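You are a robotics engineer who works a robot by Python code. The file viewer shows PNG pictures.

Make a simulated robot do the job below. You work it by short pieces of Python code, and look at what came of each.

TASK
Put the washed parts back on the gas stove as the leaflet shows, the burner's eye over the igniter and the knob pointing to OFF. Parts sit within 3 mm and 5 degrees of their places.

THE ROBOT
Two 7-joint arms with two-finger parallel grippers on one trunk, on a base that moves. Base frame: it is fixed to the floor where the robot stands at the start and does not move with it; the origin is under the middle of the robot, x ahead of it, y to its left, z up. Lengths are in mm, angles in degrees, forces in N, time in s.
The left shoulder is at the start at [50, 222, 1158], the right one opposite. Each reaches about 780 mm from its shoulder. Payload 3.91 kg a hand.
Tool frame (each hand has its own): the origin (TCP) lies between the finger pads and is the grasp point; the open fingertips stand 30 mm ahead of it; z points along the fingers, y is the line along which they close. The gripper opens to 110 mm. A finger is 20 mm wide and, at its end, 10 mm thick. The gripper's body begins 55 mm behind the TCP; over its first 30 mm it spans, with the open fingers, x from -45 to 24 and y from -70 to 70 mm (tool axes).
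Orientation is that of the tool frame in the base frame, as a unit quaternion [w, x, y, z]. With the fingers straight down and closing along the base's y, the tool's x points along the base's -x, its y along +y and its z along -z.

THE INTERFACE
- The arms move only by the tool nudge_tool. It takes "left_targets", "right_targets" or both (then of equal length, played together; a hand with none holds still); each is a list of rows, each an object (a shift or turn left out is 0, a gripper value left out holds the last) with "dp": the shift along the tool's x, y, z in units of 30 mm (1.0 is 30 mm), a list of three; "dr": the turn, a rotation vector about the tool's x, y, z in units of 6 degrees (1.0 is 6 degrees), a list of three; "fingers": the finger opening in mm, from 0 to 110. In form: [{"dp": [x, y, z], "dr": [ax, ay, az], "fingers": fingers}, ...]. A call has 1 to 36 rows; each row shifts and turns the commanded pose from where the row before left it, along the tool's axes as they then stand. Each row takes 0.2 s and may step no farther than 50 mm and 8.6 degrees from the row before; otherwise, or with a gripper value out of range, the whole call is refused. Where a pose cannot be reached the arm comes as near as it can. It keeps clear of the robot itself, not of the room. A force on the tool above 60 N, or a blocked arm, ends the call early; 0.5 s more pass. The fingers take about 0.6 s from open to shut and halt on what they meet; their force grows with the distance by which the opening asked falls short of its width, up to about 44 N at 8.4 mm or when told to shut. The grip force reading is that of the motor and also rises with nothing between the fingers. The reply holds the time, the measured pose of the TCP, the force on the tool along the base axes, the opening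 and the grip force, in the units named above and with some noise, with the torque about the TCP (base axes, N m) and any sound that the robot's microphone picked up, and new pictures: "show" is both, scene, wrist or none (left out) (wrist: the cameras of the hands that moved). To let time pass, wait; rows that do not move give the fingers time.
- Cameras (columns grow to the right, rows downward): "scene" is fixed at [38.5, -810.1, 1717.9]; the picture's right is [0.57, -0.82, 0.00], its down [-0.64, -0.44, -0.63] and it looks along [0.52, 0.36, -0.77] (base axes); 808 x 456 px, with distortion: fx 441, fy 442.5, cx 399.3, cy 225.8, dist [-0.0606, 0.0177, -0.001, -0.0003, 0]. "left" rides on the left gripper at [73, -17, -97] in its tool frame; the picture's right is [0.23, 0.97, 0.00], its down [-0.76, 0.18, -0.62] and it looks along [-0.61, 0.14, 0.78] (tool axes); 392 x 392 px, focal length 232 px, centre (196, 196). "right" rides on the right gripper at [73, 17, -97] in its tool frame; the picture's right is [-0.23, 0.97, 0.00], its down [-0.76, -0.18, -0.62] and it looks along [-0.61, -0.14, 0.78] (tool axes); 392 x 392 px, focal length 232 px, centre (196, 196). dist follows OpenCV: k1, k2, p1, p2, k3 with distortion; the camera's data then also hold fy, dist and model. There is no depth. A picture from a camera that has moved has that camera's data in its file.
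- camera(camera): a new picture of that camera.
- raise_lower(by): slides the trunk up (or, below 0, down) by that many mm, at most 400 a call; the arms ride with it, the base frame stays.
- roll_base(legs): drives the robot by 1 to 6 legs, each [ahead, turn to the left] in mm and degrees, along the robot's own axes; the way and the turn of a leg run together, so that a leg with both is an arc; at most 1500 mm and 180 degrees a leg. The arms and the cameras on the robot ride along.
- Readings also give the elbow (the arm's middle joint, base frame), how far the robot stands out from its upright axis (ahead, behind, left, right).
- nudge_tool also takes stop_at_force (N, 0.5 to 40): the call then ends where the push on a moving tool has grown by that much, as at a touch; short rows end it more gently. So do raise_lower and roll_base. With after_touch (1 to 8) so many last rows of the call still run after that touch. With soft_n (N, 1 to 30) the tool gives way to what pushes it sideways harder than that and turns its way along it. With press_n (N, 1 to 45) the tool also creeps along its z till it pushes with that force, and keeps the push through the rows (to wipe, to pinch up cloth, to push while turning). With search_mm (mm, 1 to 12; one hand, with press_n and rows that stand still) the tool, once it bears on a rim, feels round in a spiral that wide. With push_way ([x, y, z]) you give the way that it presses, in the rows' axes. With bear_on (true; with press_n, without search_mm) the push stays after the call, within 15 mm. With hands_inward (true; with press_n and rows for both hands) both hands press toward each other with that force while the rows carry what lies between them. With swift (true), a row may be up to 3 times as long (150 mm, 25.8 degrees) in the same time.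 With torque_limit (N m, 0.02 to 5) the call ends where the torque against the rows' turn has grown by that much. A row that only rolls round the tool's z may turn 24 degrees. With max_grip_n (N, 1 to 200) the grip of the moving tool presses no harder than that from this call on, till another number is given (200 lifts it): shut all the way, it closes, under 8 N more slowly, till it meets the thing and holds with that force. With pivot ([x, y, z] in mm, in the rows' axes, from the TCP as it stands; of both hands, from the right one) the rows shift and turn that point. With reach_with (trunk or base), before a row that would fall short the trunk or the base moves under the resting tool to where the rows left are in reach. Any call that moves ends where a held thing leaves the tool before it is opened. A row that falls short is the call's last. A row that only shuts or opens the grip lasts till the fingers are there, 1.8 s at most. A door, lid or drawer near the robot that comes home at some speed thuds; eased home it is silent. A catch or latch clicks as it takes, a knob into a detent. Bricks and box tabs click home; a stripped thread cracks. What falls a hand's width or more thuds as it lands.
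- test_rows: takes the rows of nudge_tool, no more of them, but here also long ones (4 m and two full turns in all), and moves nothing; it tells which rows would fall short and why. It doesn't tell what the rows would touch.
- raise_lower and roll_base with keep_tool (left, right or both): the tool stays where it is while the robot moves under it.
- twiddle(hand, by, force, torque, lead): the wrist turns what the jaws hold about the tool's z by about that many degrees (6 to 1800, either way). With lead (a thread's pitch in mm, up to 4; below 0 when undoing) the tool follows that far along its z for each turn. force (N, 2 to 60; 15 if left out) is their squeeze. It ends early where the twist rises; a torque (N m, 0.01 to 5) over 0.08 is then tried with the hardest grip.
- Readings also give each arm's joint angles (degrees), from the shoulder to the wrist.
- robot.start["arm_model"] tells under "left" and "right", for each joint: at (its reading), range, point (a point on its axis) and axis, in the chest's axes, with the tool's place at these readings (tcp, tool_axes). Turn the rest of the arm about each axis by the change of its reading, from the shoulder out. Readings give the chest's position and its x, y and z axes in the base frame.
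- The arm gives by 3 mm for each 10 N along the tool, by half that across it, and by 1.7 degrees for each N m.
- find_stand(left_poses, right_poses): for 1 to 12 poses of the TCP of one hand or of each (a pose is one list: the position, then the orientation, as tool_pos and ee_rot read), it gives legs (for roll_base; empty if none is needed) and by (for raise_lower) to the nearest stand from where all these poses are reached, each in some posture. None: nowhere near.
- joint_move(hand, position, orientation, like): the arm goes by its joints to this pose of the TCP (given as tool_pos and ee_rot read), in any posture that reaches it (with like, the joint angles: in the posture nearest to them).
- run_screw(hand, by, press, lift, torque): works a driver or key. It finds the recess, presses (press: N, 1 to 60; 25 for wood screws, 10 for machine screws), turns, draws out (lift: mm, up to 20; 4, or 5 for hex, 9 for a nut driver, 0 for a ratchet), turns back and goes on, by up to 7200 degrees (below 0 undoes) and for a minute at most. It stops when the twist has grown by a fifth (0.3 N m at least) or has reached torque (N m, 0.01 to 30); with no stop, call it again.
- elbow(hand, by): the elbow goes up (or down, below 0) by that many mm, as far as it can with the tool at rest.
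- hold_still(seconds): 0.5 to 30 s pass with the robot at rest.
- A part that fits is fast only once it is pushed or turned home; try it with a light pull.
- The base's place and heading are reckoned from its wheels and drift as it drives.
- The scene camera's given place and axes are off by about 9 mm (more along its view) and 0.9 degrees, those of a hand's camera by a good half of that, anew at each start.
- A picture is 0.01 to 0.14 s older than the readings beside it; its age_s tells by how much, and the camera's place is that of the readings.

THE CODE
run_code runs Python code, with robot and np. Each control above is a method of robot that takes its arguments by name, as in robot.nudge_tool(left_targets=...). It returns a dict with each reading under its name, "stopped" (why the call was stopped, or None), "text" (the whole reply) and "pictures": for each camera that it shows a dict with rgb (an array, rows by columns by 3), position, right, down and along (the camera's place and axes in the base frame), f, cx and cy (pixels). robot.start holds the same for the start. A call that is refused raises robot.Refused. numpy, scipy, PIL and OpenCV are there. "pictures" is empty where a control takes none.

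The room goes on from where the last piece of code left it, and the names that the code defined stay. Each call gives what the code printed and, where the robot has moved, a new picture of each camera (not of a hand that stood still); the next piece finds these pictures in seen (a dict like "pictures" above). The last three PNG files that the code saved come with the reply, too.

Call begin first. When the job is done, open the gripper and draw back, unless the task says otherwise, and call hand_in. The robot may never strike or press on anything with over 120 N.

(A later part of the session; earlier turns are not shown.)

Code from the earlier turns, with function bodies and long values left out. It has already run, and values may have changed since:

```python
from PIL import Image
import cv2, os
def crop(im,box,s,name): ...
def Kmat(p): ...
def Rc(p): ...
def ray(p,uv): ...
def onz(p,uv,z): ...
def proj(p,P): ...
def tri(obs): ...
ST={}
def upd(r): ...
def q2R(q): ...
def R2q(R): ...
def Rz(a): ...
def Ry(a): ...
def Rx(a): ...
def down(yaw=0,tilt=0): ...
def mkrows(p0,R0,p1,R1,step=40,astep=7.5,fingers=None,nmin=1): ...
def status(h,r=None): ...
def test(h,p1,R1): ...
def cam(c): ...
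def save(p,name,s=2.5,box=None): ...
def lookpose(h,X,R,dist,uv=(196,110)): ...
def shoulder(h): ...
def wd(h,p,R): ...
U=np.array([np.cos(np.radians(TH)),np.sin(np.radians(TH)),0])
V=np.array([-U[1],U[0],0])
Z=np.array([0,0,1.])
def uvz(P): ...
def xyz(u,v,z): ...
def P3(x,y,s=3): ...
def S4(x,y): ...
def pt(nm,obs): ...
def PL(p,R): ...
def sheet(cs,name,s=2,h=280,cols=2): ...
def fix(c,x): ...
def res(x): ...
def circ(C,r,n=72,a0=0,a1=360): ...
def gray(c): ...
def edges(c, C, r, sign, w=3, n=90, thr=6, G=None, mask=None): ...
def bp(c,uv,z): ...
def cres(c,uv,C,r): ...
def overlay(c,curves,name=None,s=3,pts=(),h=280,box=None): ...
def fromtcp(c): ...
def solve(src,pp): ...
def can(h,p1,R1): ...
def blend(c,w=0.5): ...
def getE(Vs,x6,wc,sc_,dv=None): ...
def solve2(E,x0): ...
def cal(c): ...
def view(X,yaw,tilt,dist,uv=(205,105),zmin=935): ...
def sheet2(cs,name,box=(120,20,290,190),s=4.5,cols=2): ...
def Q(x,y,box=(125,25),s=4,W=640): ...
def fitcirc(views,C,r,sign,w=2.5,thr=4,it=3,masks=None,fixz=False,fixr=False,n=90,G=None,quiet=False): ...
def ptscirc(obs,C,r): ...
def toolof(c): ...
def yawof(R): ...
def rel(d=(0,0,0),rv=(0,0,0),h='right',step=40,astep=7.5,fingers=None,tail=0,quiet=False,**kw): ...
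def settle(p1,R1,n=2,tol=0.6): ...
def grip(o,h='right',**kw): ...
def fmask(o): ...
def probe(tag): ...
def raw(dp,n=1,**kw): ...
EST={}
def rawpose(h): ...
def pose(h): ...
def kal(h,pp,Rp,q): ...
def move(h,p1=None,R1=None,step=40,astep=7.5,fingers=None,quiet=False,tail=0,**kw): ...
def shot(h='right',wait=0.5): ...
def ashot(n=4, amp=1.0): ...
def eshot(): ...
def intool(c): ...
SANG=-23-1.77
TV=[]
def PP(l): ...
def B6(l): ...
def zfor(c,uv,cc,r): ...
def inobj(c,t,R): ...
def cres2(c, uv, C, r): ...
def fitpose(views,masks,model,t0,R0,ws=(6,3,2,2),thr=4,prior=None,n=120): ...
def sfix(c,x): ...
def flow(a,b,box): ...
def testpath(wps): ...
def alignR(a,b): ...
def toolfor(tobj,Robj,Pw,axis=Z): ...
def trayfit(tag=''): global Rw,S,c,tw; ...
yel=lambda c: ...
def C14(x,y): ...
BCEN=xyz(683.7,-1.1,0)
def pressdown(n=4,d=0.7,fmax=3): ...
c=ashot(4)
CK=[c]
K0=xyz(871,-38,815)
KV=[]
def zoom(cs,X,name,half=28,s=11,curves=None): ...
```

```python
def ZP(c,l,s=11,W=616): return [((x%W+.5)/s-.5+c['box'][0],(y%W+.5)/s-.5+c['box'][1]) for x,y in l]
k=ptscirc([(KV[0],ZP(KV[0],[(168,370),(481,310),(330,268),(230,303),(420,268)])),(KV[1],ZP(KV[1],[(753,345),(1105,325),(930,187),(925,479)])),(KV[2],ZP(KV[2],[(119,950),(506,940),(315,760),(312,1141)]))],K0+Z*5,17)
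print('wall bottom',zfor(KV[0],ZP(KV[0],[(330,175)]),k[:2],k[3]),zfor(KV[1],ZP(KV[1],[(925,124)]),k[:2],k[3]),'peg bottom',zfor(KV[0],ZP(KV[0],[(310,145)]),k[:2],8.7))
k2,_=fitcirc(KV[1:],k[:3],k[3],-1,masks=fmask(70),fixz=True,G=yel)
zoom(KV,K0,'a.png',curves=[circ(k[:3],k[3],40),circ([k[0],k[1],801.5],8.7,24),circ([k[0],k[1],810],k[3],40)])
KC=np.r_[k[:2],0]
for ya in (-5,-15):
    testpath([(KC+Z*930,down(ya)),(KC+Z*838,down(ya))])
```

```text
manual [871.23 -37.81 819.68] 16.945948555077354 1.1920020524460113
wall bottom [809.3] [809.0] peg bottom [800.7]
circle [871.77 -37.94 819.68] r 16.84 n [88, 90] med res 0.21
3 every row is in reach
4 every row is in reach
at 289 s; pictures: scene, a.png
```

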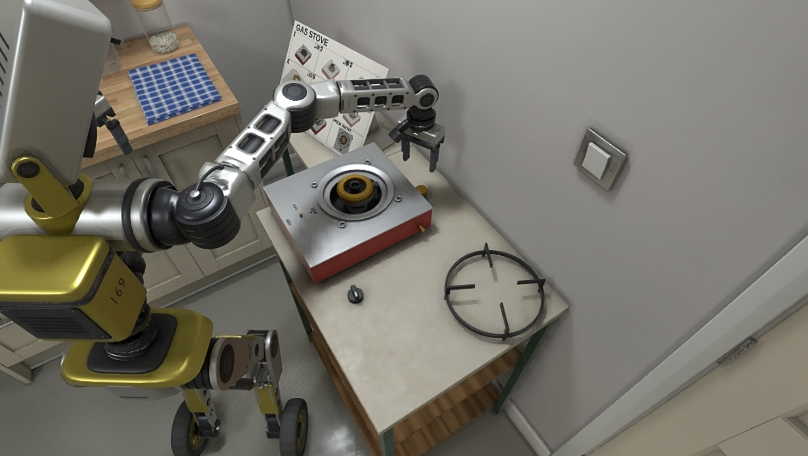

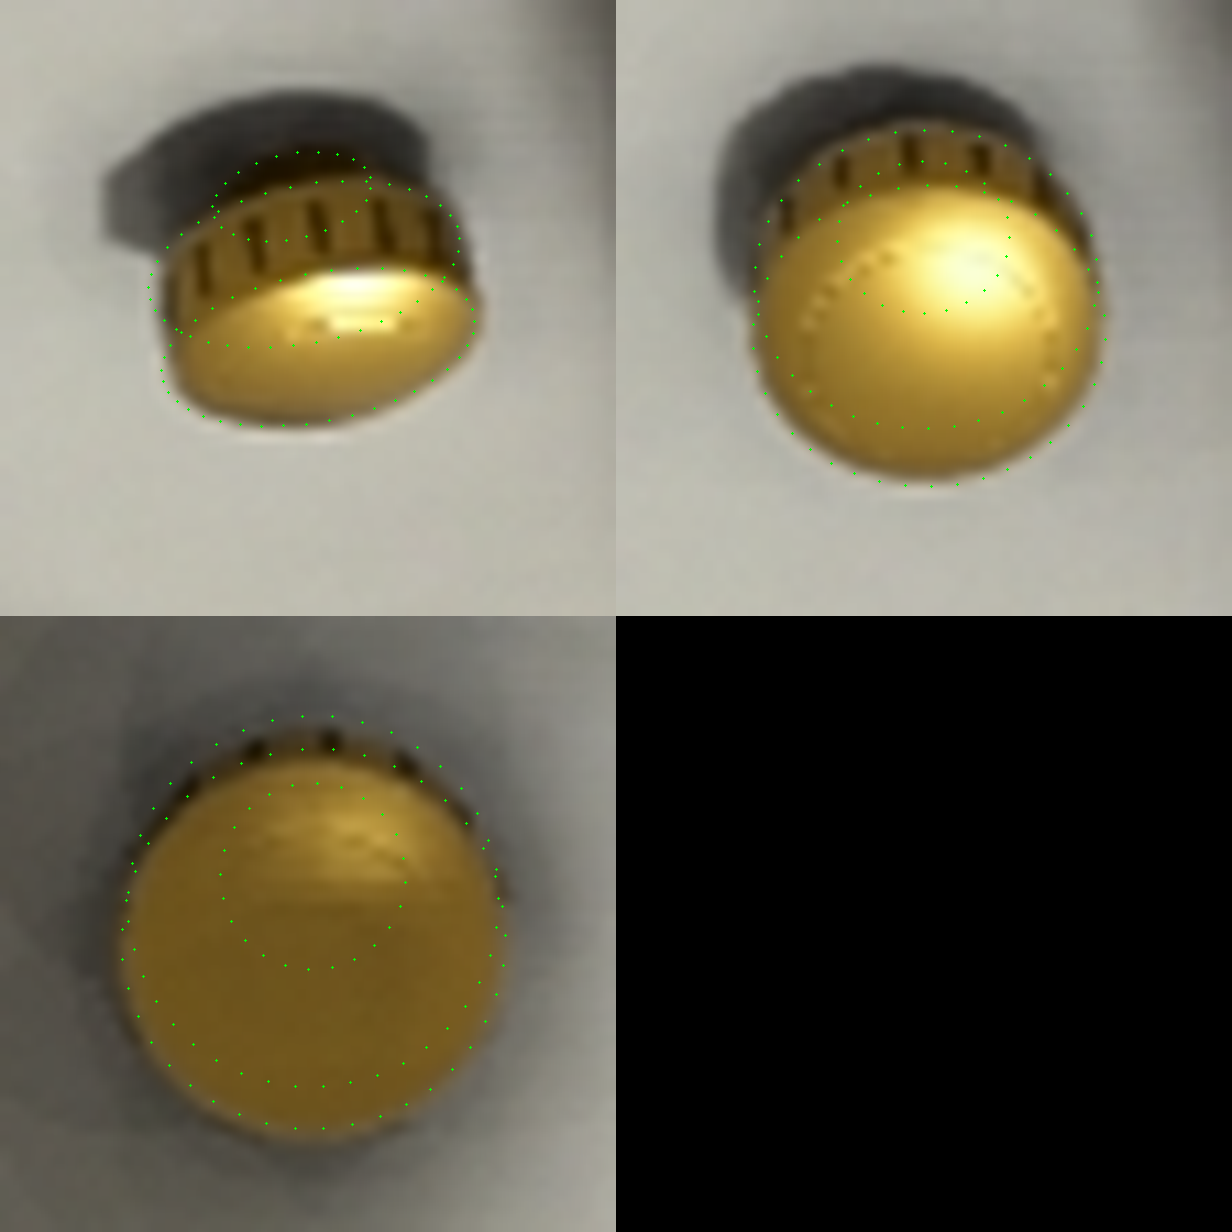

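```python
Rg=down(-13)
move('right',KC+Z*930,Rg,fingers=56,stop_at_force=4)
move('right',KC+Z*878,Rg,step=12,stop_at_force=4)
c=ashot(4); m=fmask(56)
k3,_=fitcirc([c],k[:3],16.8,-1,masks=m,fixz=True,G=yel,w=4)
overlay(c,[circ(k3[:3],k3[3],40)],'a.png'); print(uvz(c['tp']),ST['right_joint angles'],ST['right_elbow'])
save(cam('scene'),'b.png',5,(320,100,500,260))
```

```text
right p [ 787.37 -375.71  930.28] yaw -13.0 z [0.001, 0.001, -1.0] F [-0.8, 0.8, -1.6] T [0.0, 0.02, 0.01] open 56.2 grip 0.0 stopped None
right p [ 787.37 -375.07  878.54] yaw -13.0 z [-0.002, -0.0, -1.0] F [0.3, -0.4, 0.2] T [0.02, 0.01, 0.01] open 56.2 grip 0.0 stopped None
circle [871.68 -39.11 819.68] r 16.86 n [90] med res 0.12
[870.61 -38.35 877.95] [85.4, 22.3, 105.9, 46.2, 82.9, 77.0, 157.5] [548.6, -228.7, 1130.1]
at 295 s; pictures: scene, right, a.png, b.png
```

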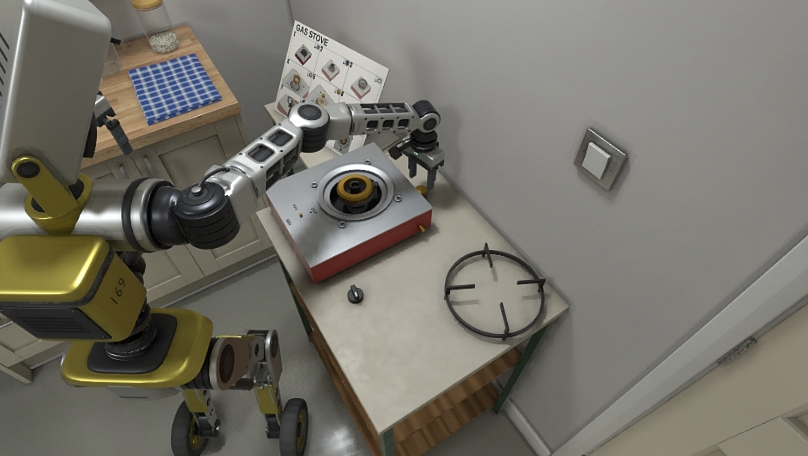

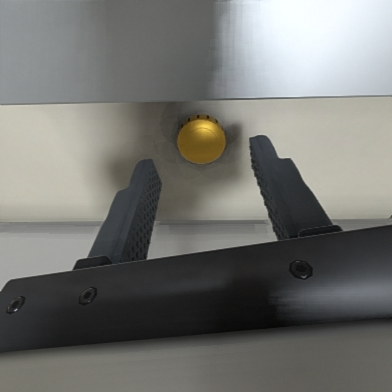

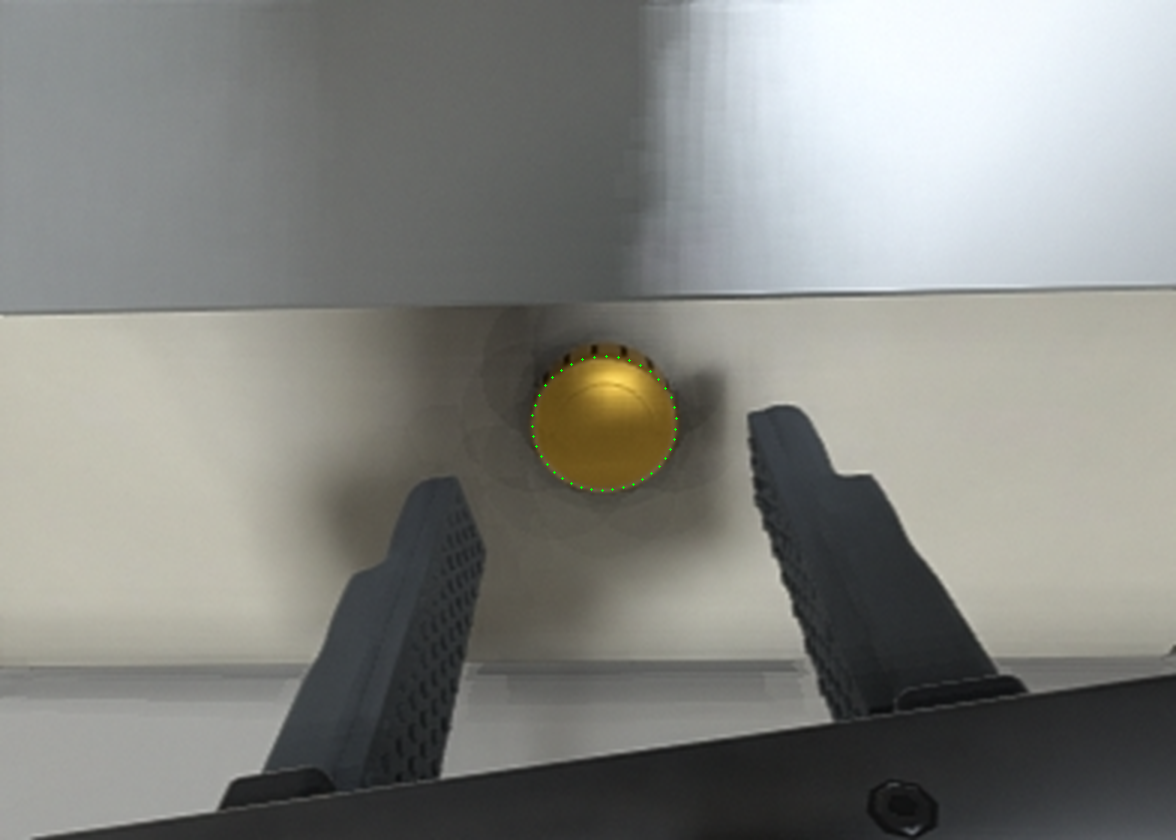

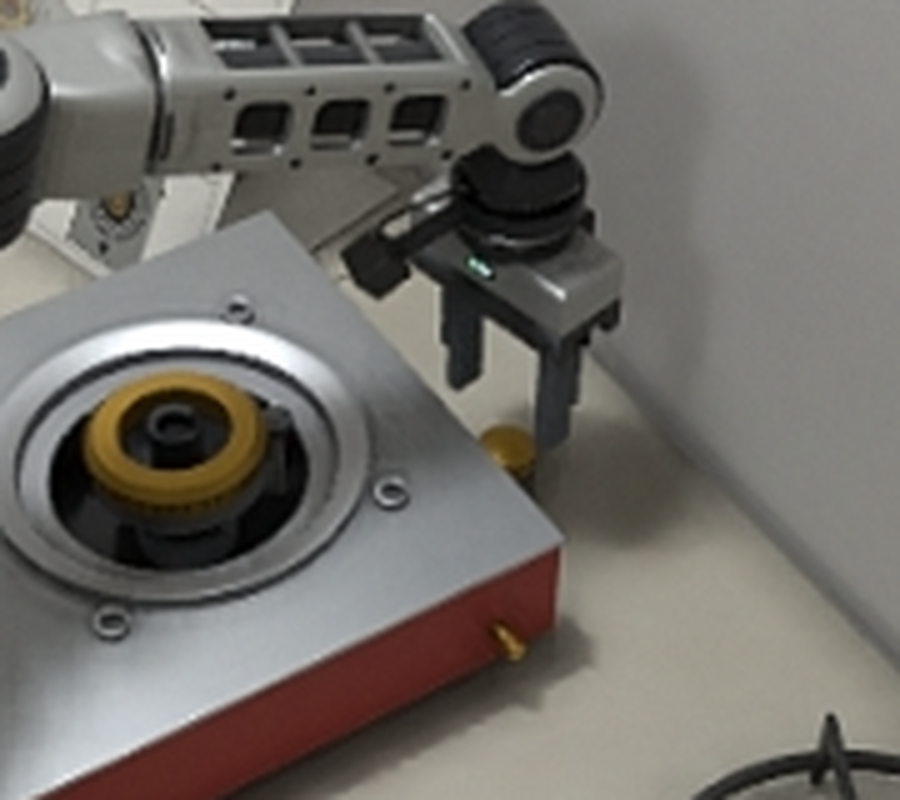

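```python
KC=np.r_[k3[:2],0]
move('right',KC+Z*870,Rg,fingers=50)
r=move('right',KC+Z*839.5,Rg,step=6,stop_at_force=4)
if not r['stopped']:
    cpre=eshot()
    grip(38);grip(15)
    cg=eshot()
    rel(Z*30,step=6)
    rel(Z*90,step=20)
    r=upd(robot.hold_still(seconds=1));print(r['right_mean force'],r['right_ft_torque'])
    cl=eshot(); m=fmask(33)
    for cc_ in (cpre,cg,cl):
        a,_=fitcirc([intool(cc_)],[0,0,19.8],16.8,-1,masks=m,fixz=True,quiet=True,w=4,G=yel);print(a)
    zoom([intool(cg),intool(cl)],[0,0,20],'a.png',half=45,s=7,curves=[circ(a[:3],a[3],40)])
```

```text
right p [ 787.18 -376.71  869.81] yaw -13.0 z [0.0, 0.0, -1.0] F [-0.2, 0.1, -0.5] T [0.02, -0.03, -0.01] open 50.3 grip 0.0 stopped None
right p [ 787.05 -376.63  839.42] yaw -13.0 z [0.0, 0.001, -1.0] F [0.0, -0.4, 0.9] T [0.0, 0.01, 0.01] open 50.3 grip 0.0 stopped None
right p [ 787.05 -376.63  839.42] yaw -13.0 z [0.0, 0.001, -1.0] F [0.2, -0.1, 0.6] T [0.01, -0.02, -0.01] open 38.3 grip 0.1 stopped None
right p [ 787.05 -376.63  839.42] yaw -13.0 z [0.0, 0.001, -1.0] F [-0.2, 0.5, 0.0] T [0.01, 0.01, -0.02] open 32.5 grip 43.7 stopped None
right p [ 787.3  -376.72  869.25] yaw -13.0 z [0.001, 0.001, -1.0] F [-0.7, -0.8, -0.6] T [-0.02, 0.01, -0.01] open 32.5 grip 44.0 stopped None
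right p [ 786.51 -376.58  960.19] yaw -13.0 z [0.001, 0.002, -1.0] F [-1.0, 1.2, -0.3] T [0.01, 0.04, 0.01] open 32.5 grip 44.6 stopped None
[-0.3, -0.11, -0.58] [0.01, -0.03, -0.01]
[-0.11  0.53 19.8  17.27]
[-0.04 -0.35 19.8  17.38]
[-0.76 -0.43 19.8  16.64]
at 305 s; pictures: scene, right, a.png
```

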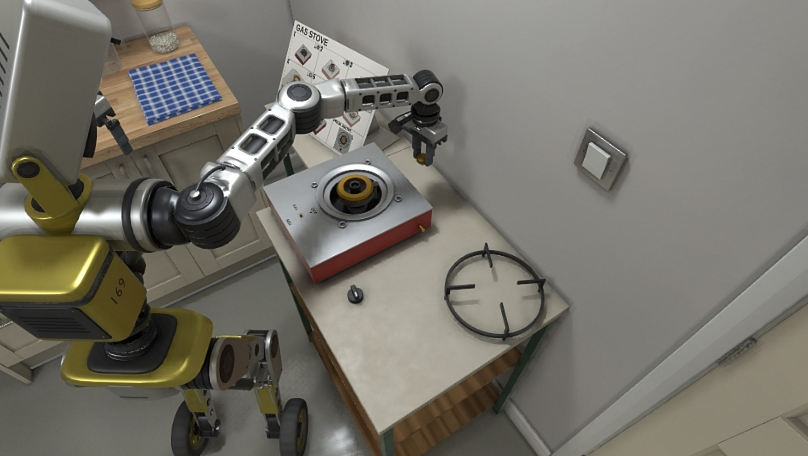

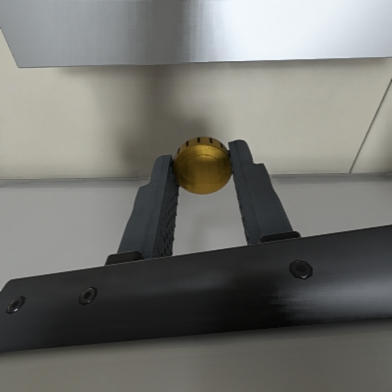

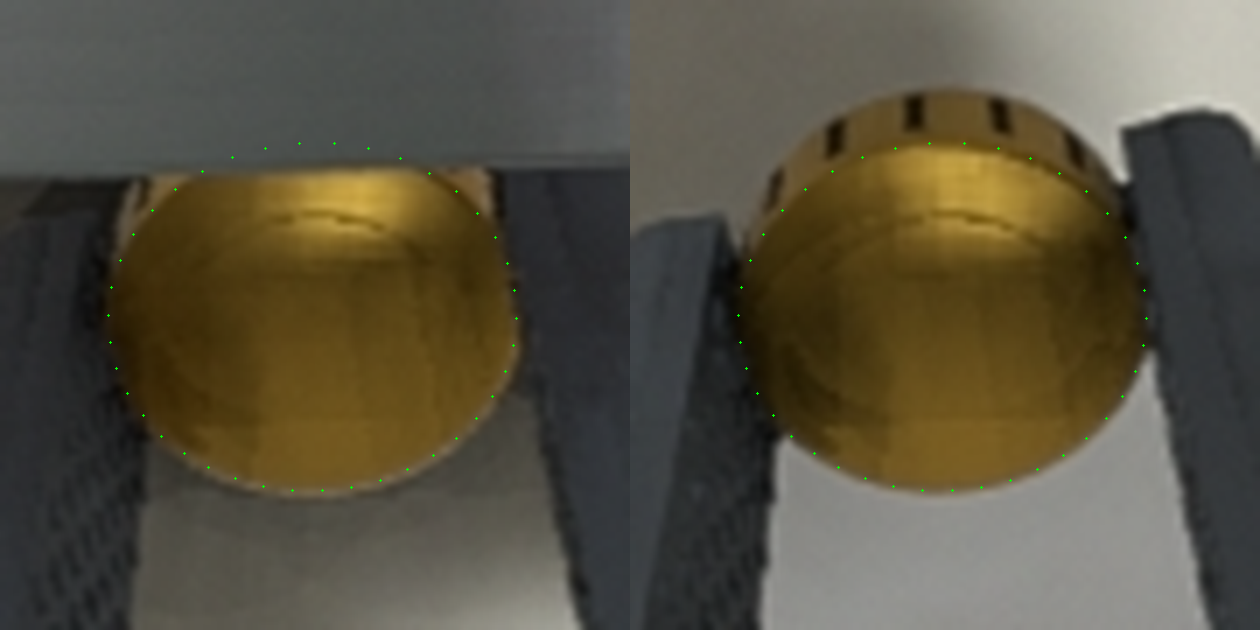

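```python
off=np.array([-0.8,-0.3,0])
move('right',xyz(780,-40,1010),down(20),step=25)
Rp=down(SANG+180); tgt=BCEN-Rp@off
move('right',tgt+Z*1015,Rp,step=25,astep=6)
c=ashot(6)
mm=m.copy(); cv2.circle(mm.view(np.uint8),(203,166),33,1,-1)
b1,_=fitcirc([c],BCEN+Z*914,13.7,-1,fixz=True,thr=2,masks=mm);b2,_=fitcirc([c],BCEN+Z*914,9.6,1,fixz=True,thr=2,masks=mm);b3,_=fitcirc([c],BCEN+Z*910.3,29.5,1,fixz=True,G=yel,masks=mm)
e_,_=fitcirc([c],BCEN+Rz(SANG)@[57.4,0,885.5],9.6,-1,masks=m,fixz=True,n=40);print(uvz(e_[:3]-Rz(SANG)@[57.4,0,0]))
a,_=fitcirc([intool(c)],[0,0,19.8],16.8,-1,masks=m,fixz=True,quiet=True,w=4,G=yel);print(a,uvz(c['tp']))
overlay(c,[circ(y[:3],y[3],30) for y in (b1,b2,b3)],'a.png',s=6,box=(120,20,290,200))
```

```text
right p [ 702.93 -342.75 1008.08] yaw 20.1 z [0.003, 0.001, -1.0] F [0.7, -0.2, -0.1] T [-0.03, 0.06, 0.02] open 32.5 grip 44.0 stopped None
right p [ 628.93 -267.47 1015.19] yaw 154.9 z [0.003, -0.005, -1.0] F [0.6, 0.2, -0.1] T [0.02, 0.0, -0.01] open 32.5 grip 43.6 stopped None
circle [683.49  -1.5  914.  ] r 13.89 n [89] med res 0.09
circle [683.85  -1.43 914.  ] r 9.70 n [90] med res 0.18
circle [683.11  -1.63 910.3 ] r 29.37 n [65] med res 0.05
circle [741.07  -3.09 885.5 ] r 9.41 n [40] med res 0.09
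[683.7   -1.31 885.5 ]
[-0.47 -0.07 19.8  16.73] [ 683.38    0.54 1015.31]
at 315 s; pictures: scene, right, a.png
```

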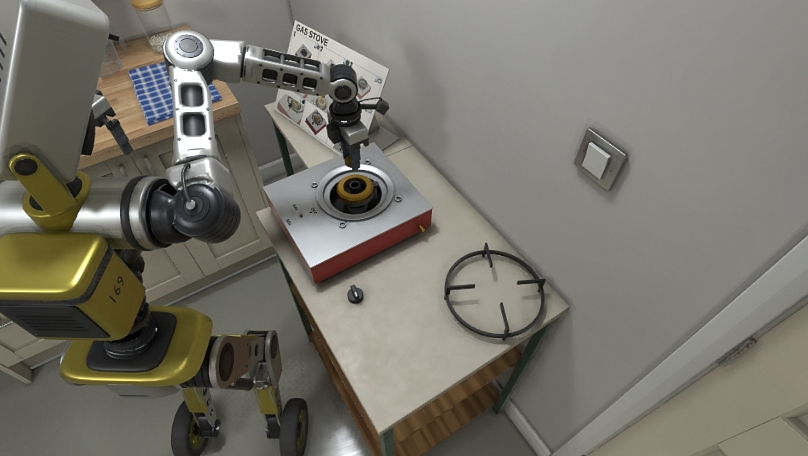

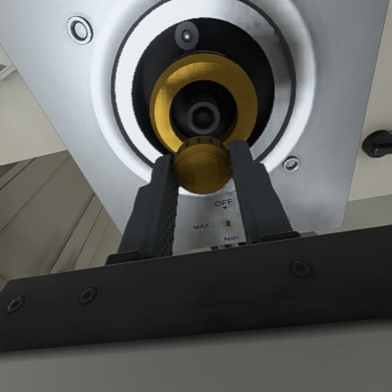

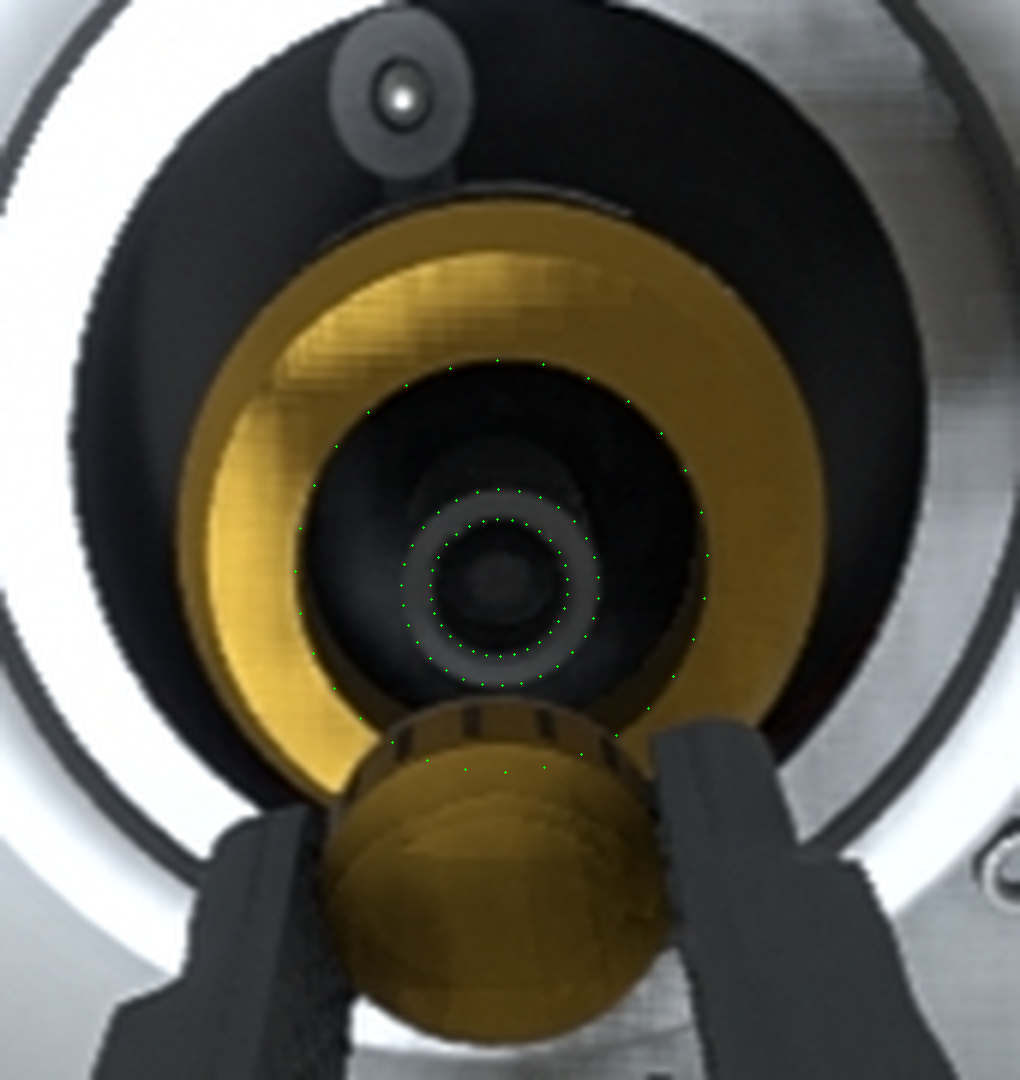

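```python
BCEN=xyz(683.7,-1.45,0); off=np.array([-0.6,-0.1,0]); tgt=BCEN-Rp@off
move('right',tgt+Z*985,Rp,step=15)
move('right',tgt+Z*957.5,Rp,step=8,stop_at_force=3)
c=ashot(6)
b3,_=fitcirc([c],BCEN+Z*910.3,29.4,1,fixz=True,fixr=True,G=yel,masks=mm);b4,_=fitcirc([c],BCEN+Z*905.3,46.8,-1,fixz=True,G=yel,masks=mm)
e_,_=fitcirc([c],BCEN+Rz(SANG)@[57.4,0,885.5],9.6,-1,masks=m,fixz=True,n=40);print(uvz(e_[:3]-Rz(SANG)@[57.4,0,0]))
print('peg',uvz(c['tp']+c['tR']@[-0.6,-0.1,38]))
overlay(c,[circ(y[:3],y[3],30) for y in (b3,b4)]+[circ(BCEN+Z*914,13.7,30)],'a.png',s=6,box=(120,20,290,220))
```

```text
right p [ 629.3  -268.99  985.09] yaw 155.2 z [-0.0, 0.0, -1.0] F [-0.5, -0.4, -1.0] T [-0.02, -0.04, 0.02] open 32.5 grip 44.5 stopped None
right p [ 629.39 -268.96  957.6 ] yaw 155.2 z [-0.001, 0.0, -1.0] F [-0.2, 0.8, -0.6] T [0.02, -0.01, 0.0] open 32.5 grip 44.0 stopped None
circle [682.71  -1.   910.3 ] r 29.40 n [39] med res 0.09
circle [682.95  -1.06 905.3 ] r 46.56 n [58] med res 0.21
circle [740.57  -2.47 885.5 ] r 9.40 n [40] med res 0.12
[683.19  -0.69 885.5 ]
peg [683.47  -1.65 919.59]
at 321 s; pictures: scene, right, a.png
```

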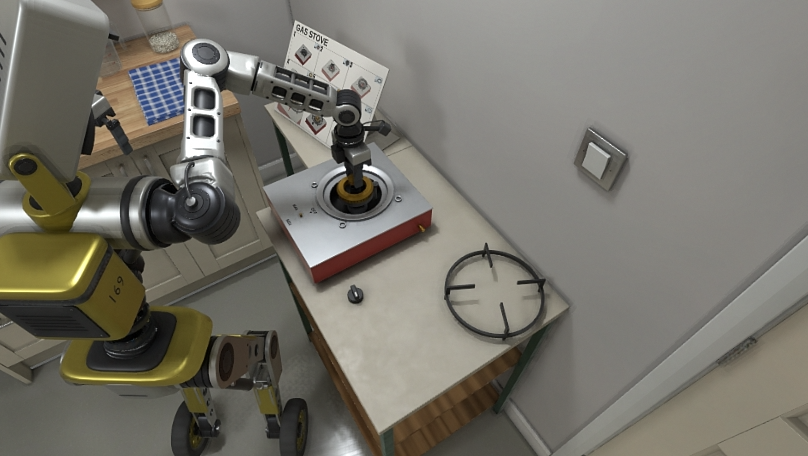

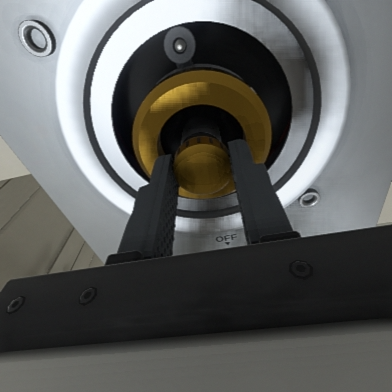

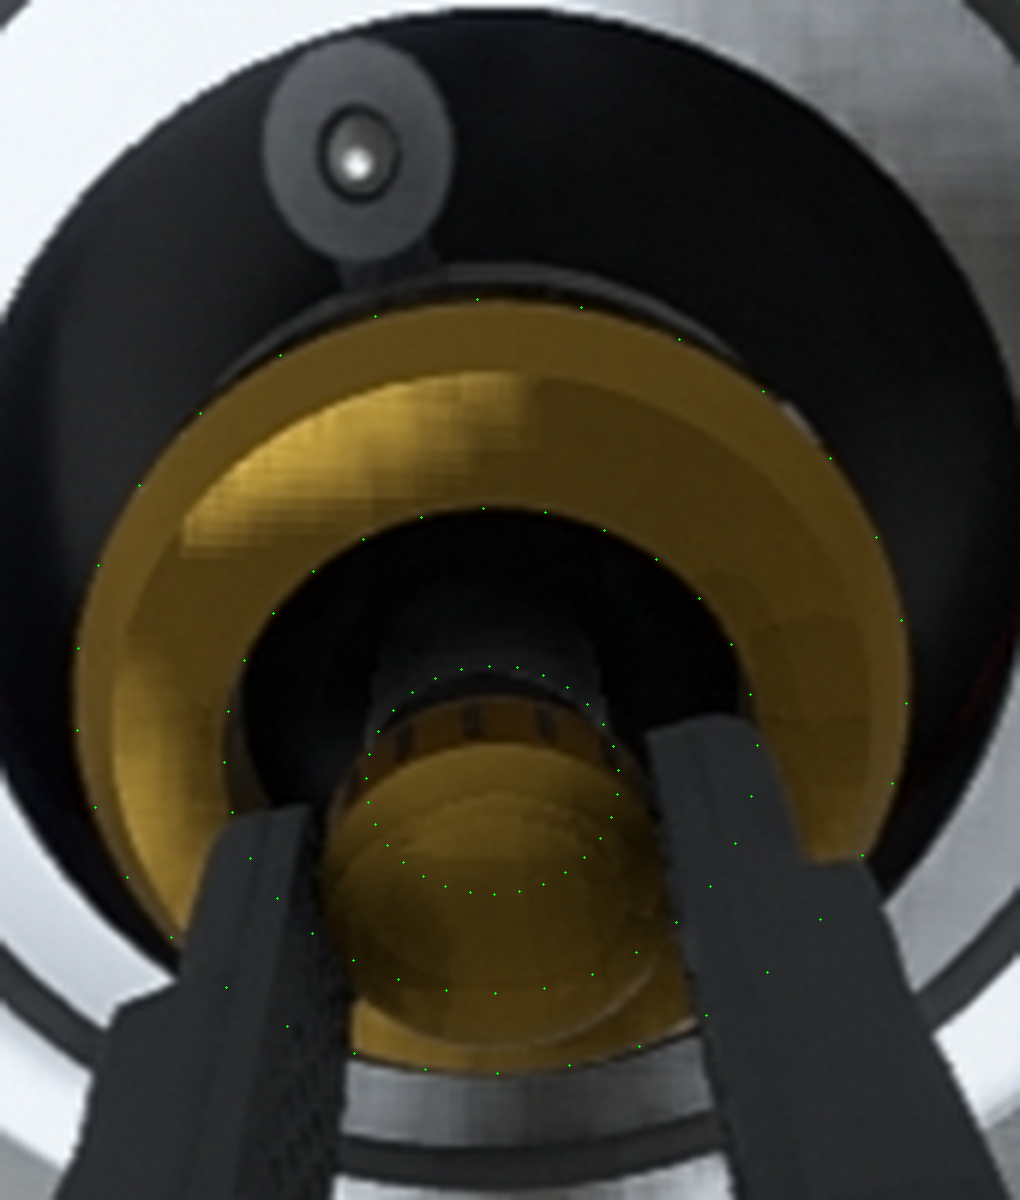

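```python
raw(-U*0.2+V*0.7)
raw([0,0,-18],n=16,stop_at_force=4); EST.pop('right',None); status('right')
pressdown(4,0.6,2.5)
c=cal(shot());save(c,'a.png',6,(120,20,290,220))
a,_=fitcirc([intool(c)],[0,0,19.8],16.8,-1,masks=m,fixz=True,quiet=True,w=4,G=yel);print(a)
```

```text
right p [ 629.5 -269.4  943. ] yaw 155.0 z [-0.003, 0.003, -1.0] F [-0.5, -0.2, 0.9] T [-0.01, -0.01, -0.01] open 32.5 grip 44.2 stopped stopped in row 16 (right hand): the force on the tool changed by as much as was asked; the commanded pose now lies on the row's line, as far along as the tool got
[629.6, -269.4, 943.0] [-0.01, -0.07, 0.05] [0.03, 0.02, -0.01]
[629.6, -269.4, 943.0] [-0.06, 0.13, 0.31] [0.02, 0.01, -0.04]
[629.2, -269.0, 943.0] [0.7, -0.97, 2.44] [-0.05, -0.02, 0.0]
[629.2, -269.0, 942.9] [0.05, -0.43, 4.86] [-0.07, 0.02, 0.02]
[-0.44 -0.16 19.8  16.8 ]
at 329 s; pictures: scene, right, a.png
```

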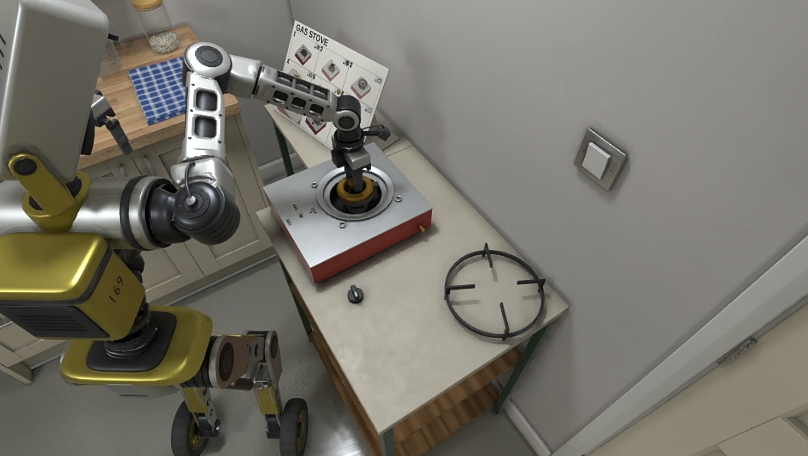

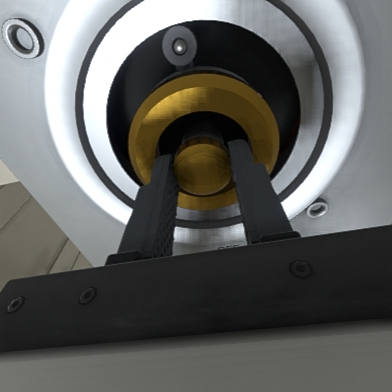

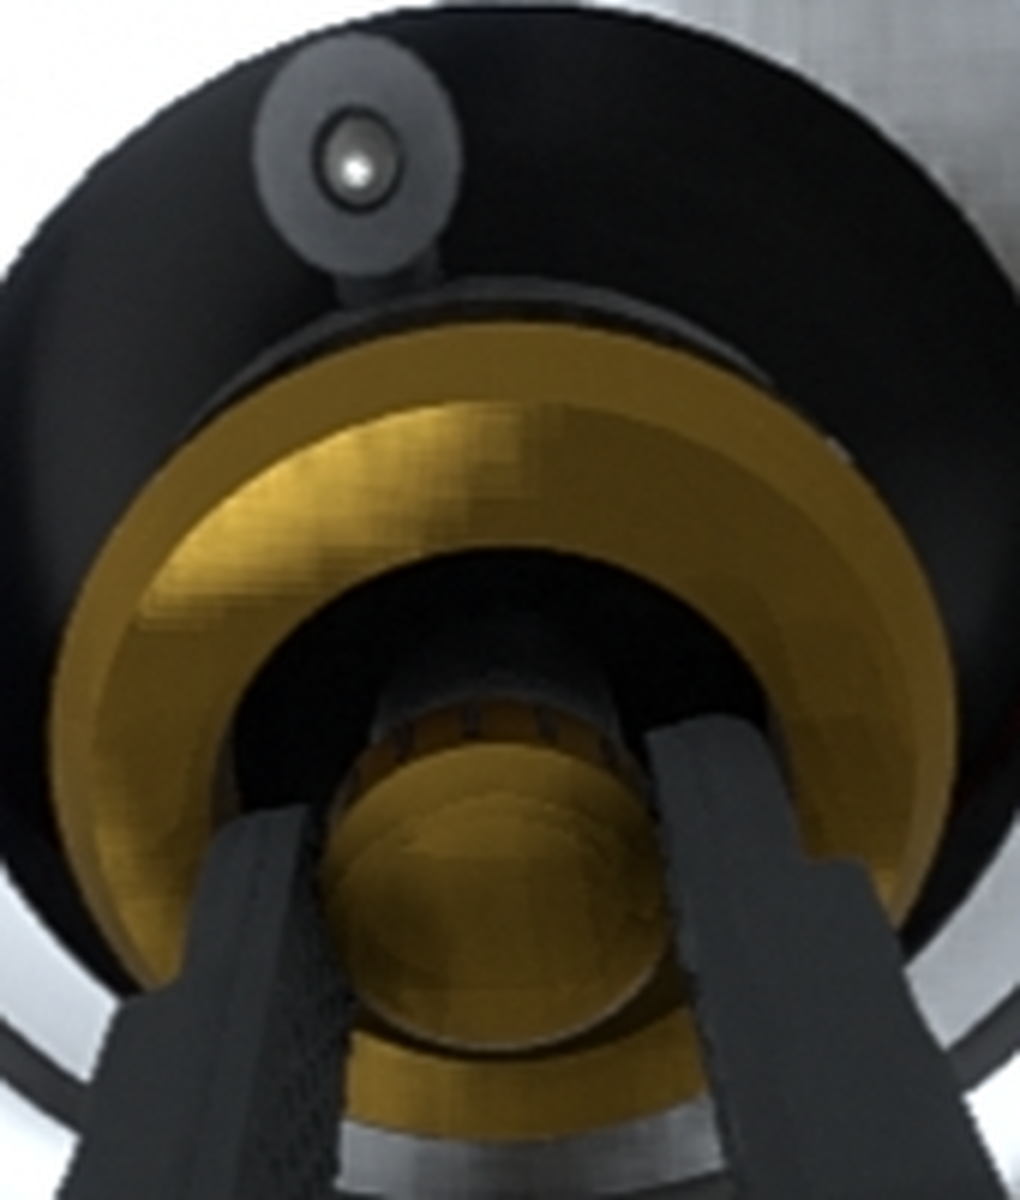

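```python
raw([0,0,1.2]); grip(42)
EST.pop('right',None)
rel(Z*30,step=8); rel(Z*65,fingers=110)
c=ashot(2); save(c,'c.png',3,(0,0,392,280))
move('right',xyz(760,-200,1060),down(80))
P0=xyz(815,-400,830)
PV=[]
for a_ in ((P0,60,0,360),(P0,0,-10,340),(P0,-60,-25,330)):
    v_=view(*a_,zmin=935)
    if v_ is not None: PV.append(ashot(2)); print(ST['right_joint angles'],ST['right_elbow'])
sheet(PV[:2],'a.png',3,cols=1);sheet(PV[2:] or PV[:1],'b.png',3,cols=1)
```

```text
right p [ 630.6 -268.9  942.5] yaw 155.0 z [-0.002, 0.002, -1.0] F [0.5, 0.0, 0.1] T [0.01, 0.0, -0.01] open 42.1 grip 0.0 stopped None
right p [ 629.93 -268.75  972.13] yaw 155.0 z [-0.002, 0.002, -1.0] F [0.3, 0.5, -0.7] T [0.02, 0.02, -0.01] open 42.1 grip 0.1 stopped None
right p [ 629.4  -269.03 1036.86] yaw 155.3 z [-0.003, 0.002, -1.0] F [-0.5, 0.0, -0.3] T [0.01, 0.0, -0.04] open 109.9 grip 0.1 stopped None
right p [ 621.78 -482.22 1060.09] yaw 79.6 z [-0.003, 0.0, -1.0] F [0.3, 0.1, 0.3] T [0.02, 0.03, 0.03] open 109.9 grip 0.0 stopped None
right p [ 577.4 -713.4 1082.3] yaw 60.3 z [0.001, 0.003, -1.0] F [-0.4, 0.8, -0.5] T [0.0, 0.01, 0.01] open 109.9 grip 0.0 stopped None
[131.2, 63.0, 69.2, 38.2, 66.1, 93.4, 47.3] [469.0, -447.0, 1247.8]
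right p [ 526.48 -687.09 1052.14] yaw -0.3 z [0.173, -0.002, -0.985] F [-0.2, 0.8, 0.5] T [0.0, 0.01, -0.01] open 109.9 grip 0.1 stopped None
[125.9, 52.8, 74.2, 72.9, 75.8, 84.2, 84.7] [498.2, -400.6, 1264.1]
right p [ 534.15 -585.02 1020.74] yaw -60.2 z [0.215, -0.361, -0.907] F [0.3, -0.1, -0.1] T [0.02, 0.0, -0.01] open 109.9 grip 0.1 stopped None
[111.3, 22.4, 88.9, 114.5, 94.3, 58.5, 130.0] [537.1, -240.9, 1261.6]
at 349 s; pictures: scene, right, c.png, a.png, b.png
```

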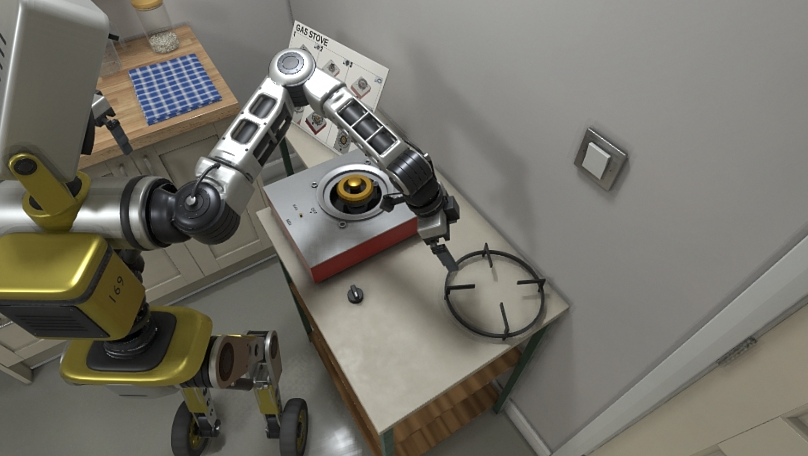

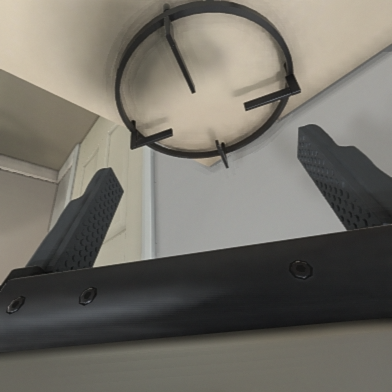

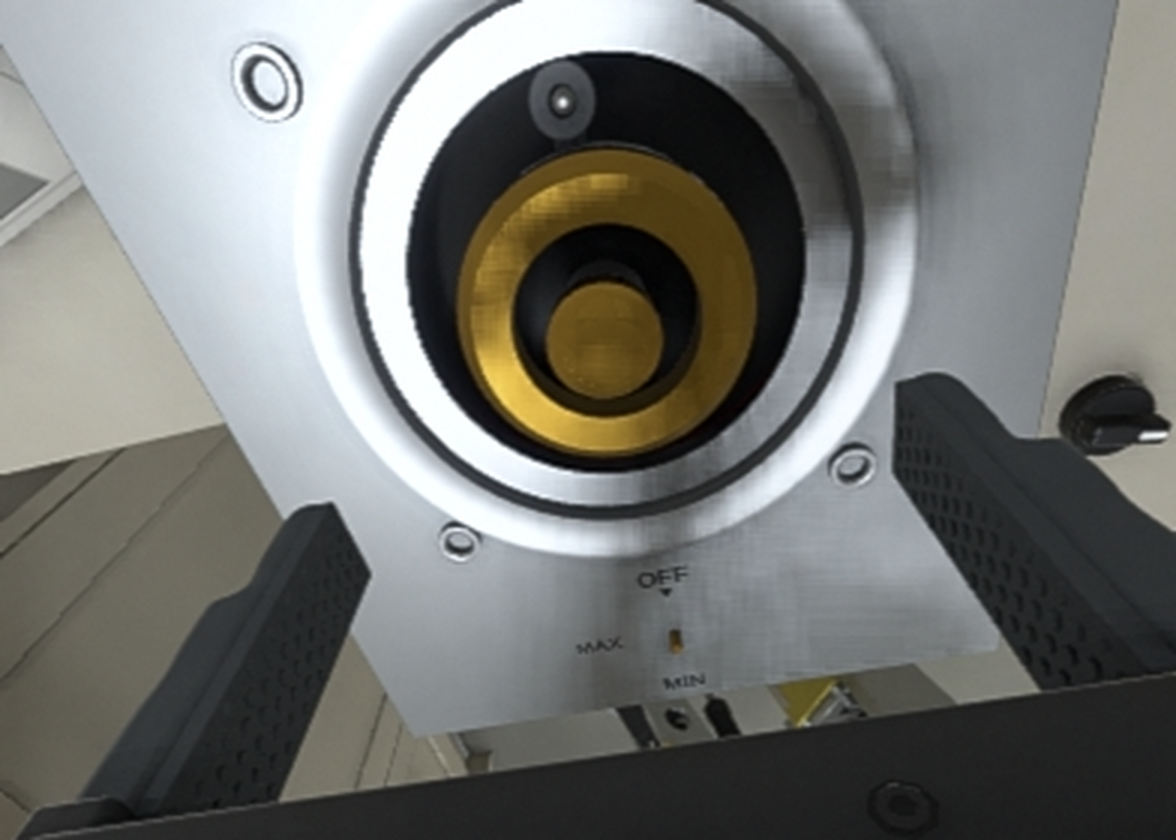

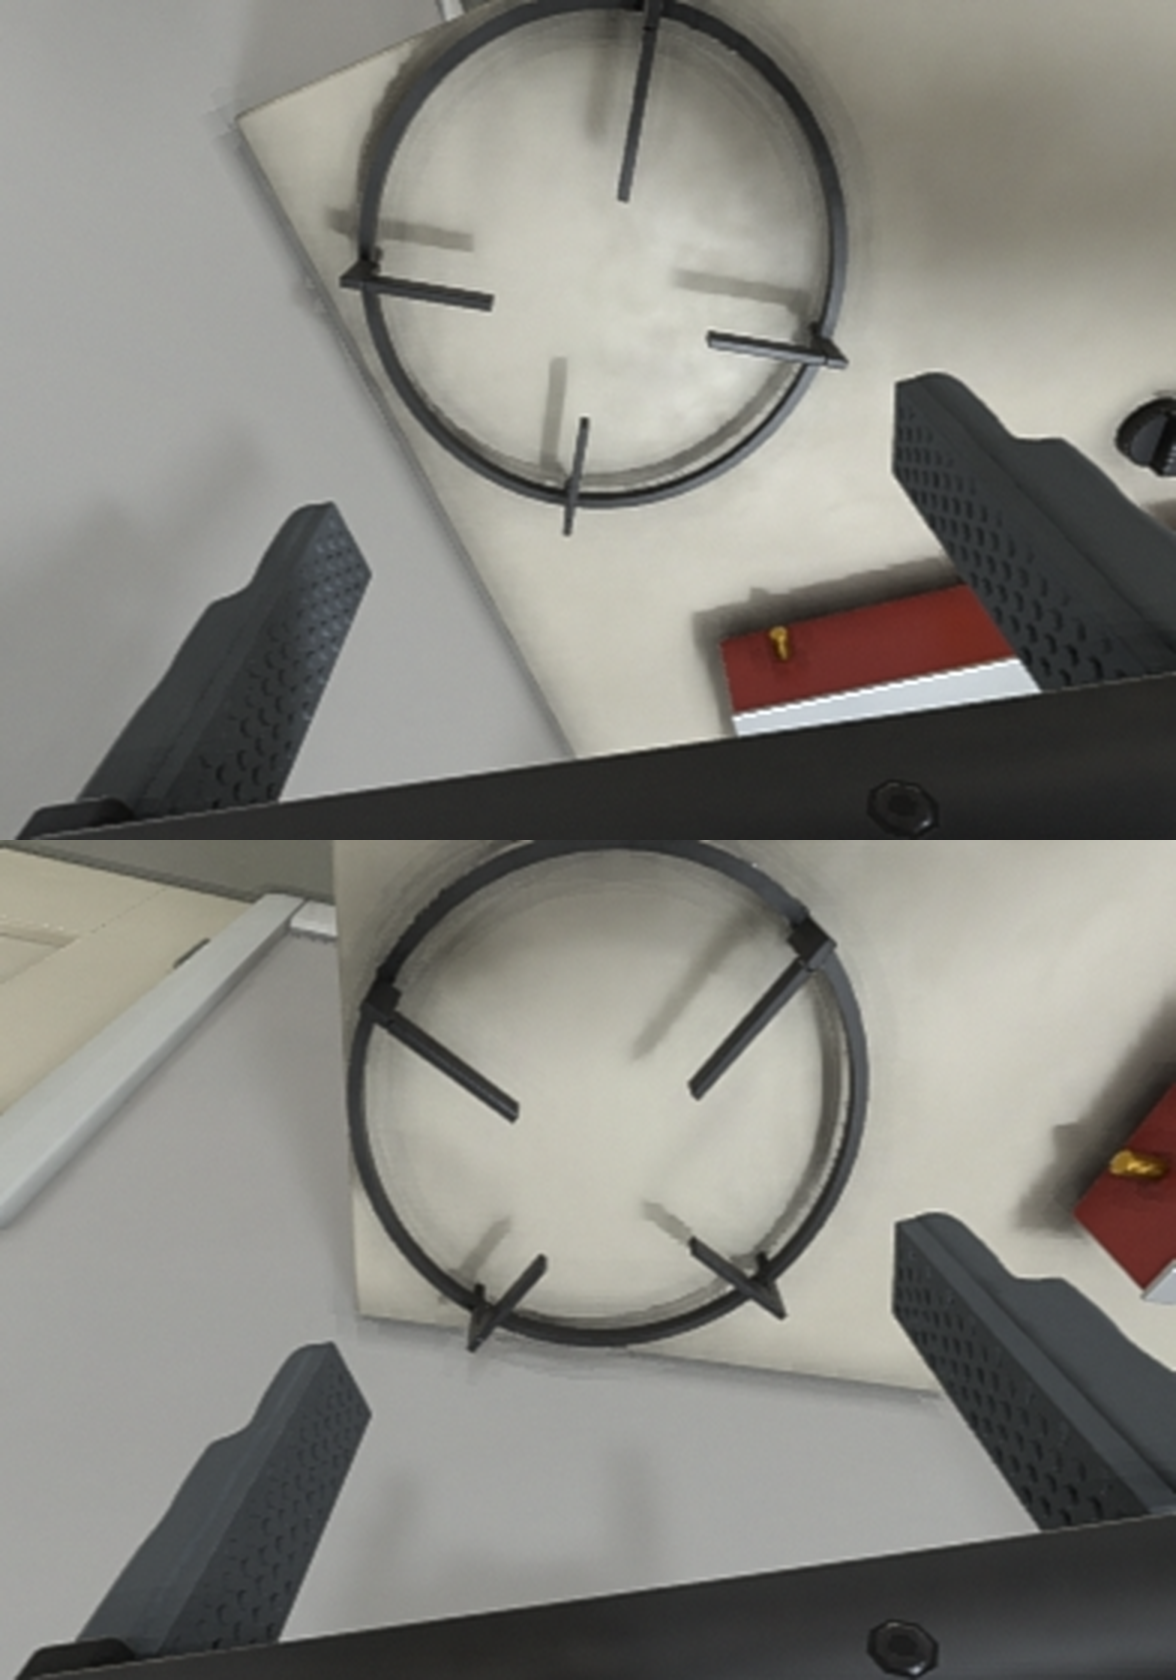

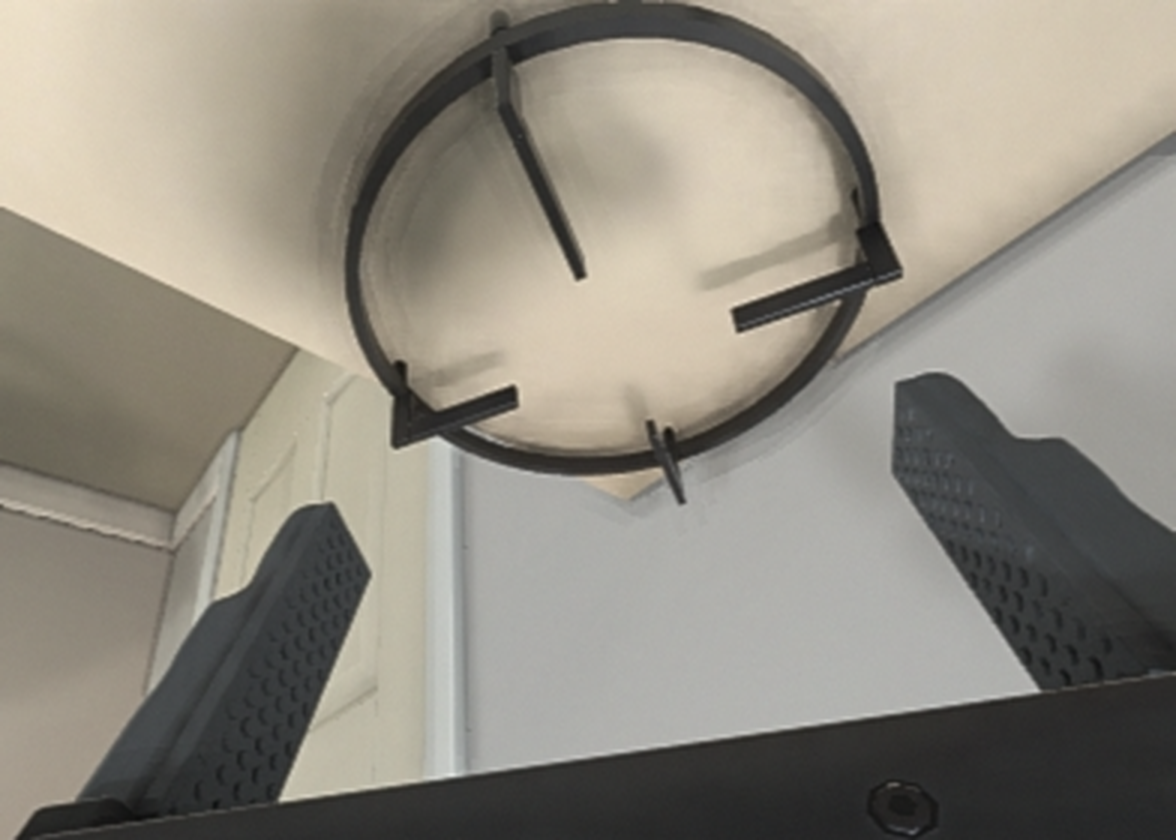

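```python
GO={'Ai':[(710,343),(698,257),(582,276)],'Ao':[(846,363),(832,105),(505,104)],'Bi':[(585,421),(692,405),(738,330)],'Bo':[(567,534),(785,476),(901,275)],
'Ci':[(491,307),(545,423),(651,425)],'Co':[(341,284),(471,509),(683,503)],'Di':[(623,200),(515,278),(516,403)],'Do':[None,(364,175),(395,446)],
'Af':[(820,322),None,(499,20)],'Bf':[None,(762,417),(856,192)],'Cf':[(377,257),(479,451),(669,432)]}
GP={n:pt(n,[(c_,P3(*q)) for c_,q in zip(PV,l) if q]) for n,l in GO.items()}
gc=np.mean([GP[a_+'i'] for a_ in 'ABCD'],0);print(uvz(gc))
for n,P_ in GP.items(): d=P_-gc;print(n,np.linalg.norm(d[:2]).round(1),np.degrees(np.arctan2(d[1],d[0])).round(2))
ro=ptscirc([(PV[0],PP([(845,250),(600,507),(366,320)])),(PV[1],PP([(867,250),(348,250),(600,505)])),(PV[2],PP([(346,280),(570,474)]))],gc-Z*30,116)
ri=ptscirc([(PV[0],PP([(831,250),(620,9)])),(PV[1],PP([(853,250),(620,9)])),(PV[2],PP([(620,38),(361,280)]))],gc-Z*30,110)
save(PV[2],'a.png',8,(105,0,305,170)); save(TV[2],'b.png',9,(45,130,185,195))
```

```text
Ai [ 565.66 -651.4   856.14] [ 775.21 -378.6   856.14] [0.2, 0.4, 0.3]
Ao [ 525.68 -601.1   856.18] [ 718.76 -347.91  856.18] [0.9, 1.3, 0.7]
Bi [ 635.11 -661.53  854.57] [ 843.1  -360.78  854.57] [0.6, 0.9, 1.6]
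Bo [ 685.96 -620.71  857.25] [ 873.96 -303.34  857.25] [0.2, 0.3, 0.2]
Ci [ 628.32 -730.44  850.09] [ 863.78 -426.87  850.09] [0.9, 0.7, 1.0]
Co [ 667.62 -781.97  855.94] [ 920.09 -458.95  855.94] [0.7, 0.4, 0.2]
Di [ 556.59 -722.57  855.73] [ 794.67 -447.66  855.73] [0.3, 0.6, 0.3]
Do [ 507.75 -763.75  855.26] [ 765.81 -504.64  855.26] [1.6, 1.0]
Af [ 524.42 -602.13  804.35] [ 718.   -349.35  804.35] [1.3, 1.9]
Bf [ 684.12 -622.06  805.19] [ 872.79 -305.3   805.19] [0.5, 0.7]
Cf [ 665.97 -779.85  806.81] [ 917.74 -457.65  806.81] [0.7, 0.9, 0.4]
[ 819.19 -403.48  854.13]
Ai 50.5 127.5
Ao 114.8 128.05
Bi 48.9 37.75
Bo 114.1 38.32
Ci 50.3 -50.68
Co 115.1 -51.8
Di 50.5 -142.03
Do 114.4 -140.82
Af 114.8 128.86
Bf 111.9 38.36
Cf 112.5 -51.8
manual [ 819.66 -403.89  824.72] 115.69122053137919 0.3191713643530909
manual [ 820.04 -404.21  824.35] 110.08661039292662 0.18673741931463125
at 349 s; pictures: a.png, b.png
```

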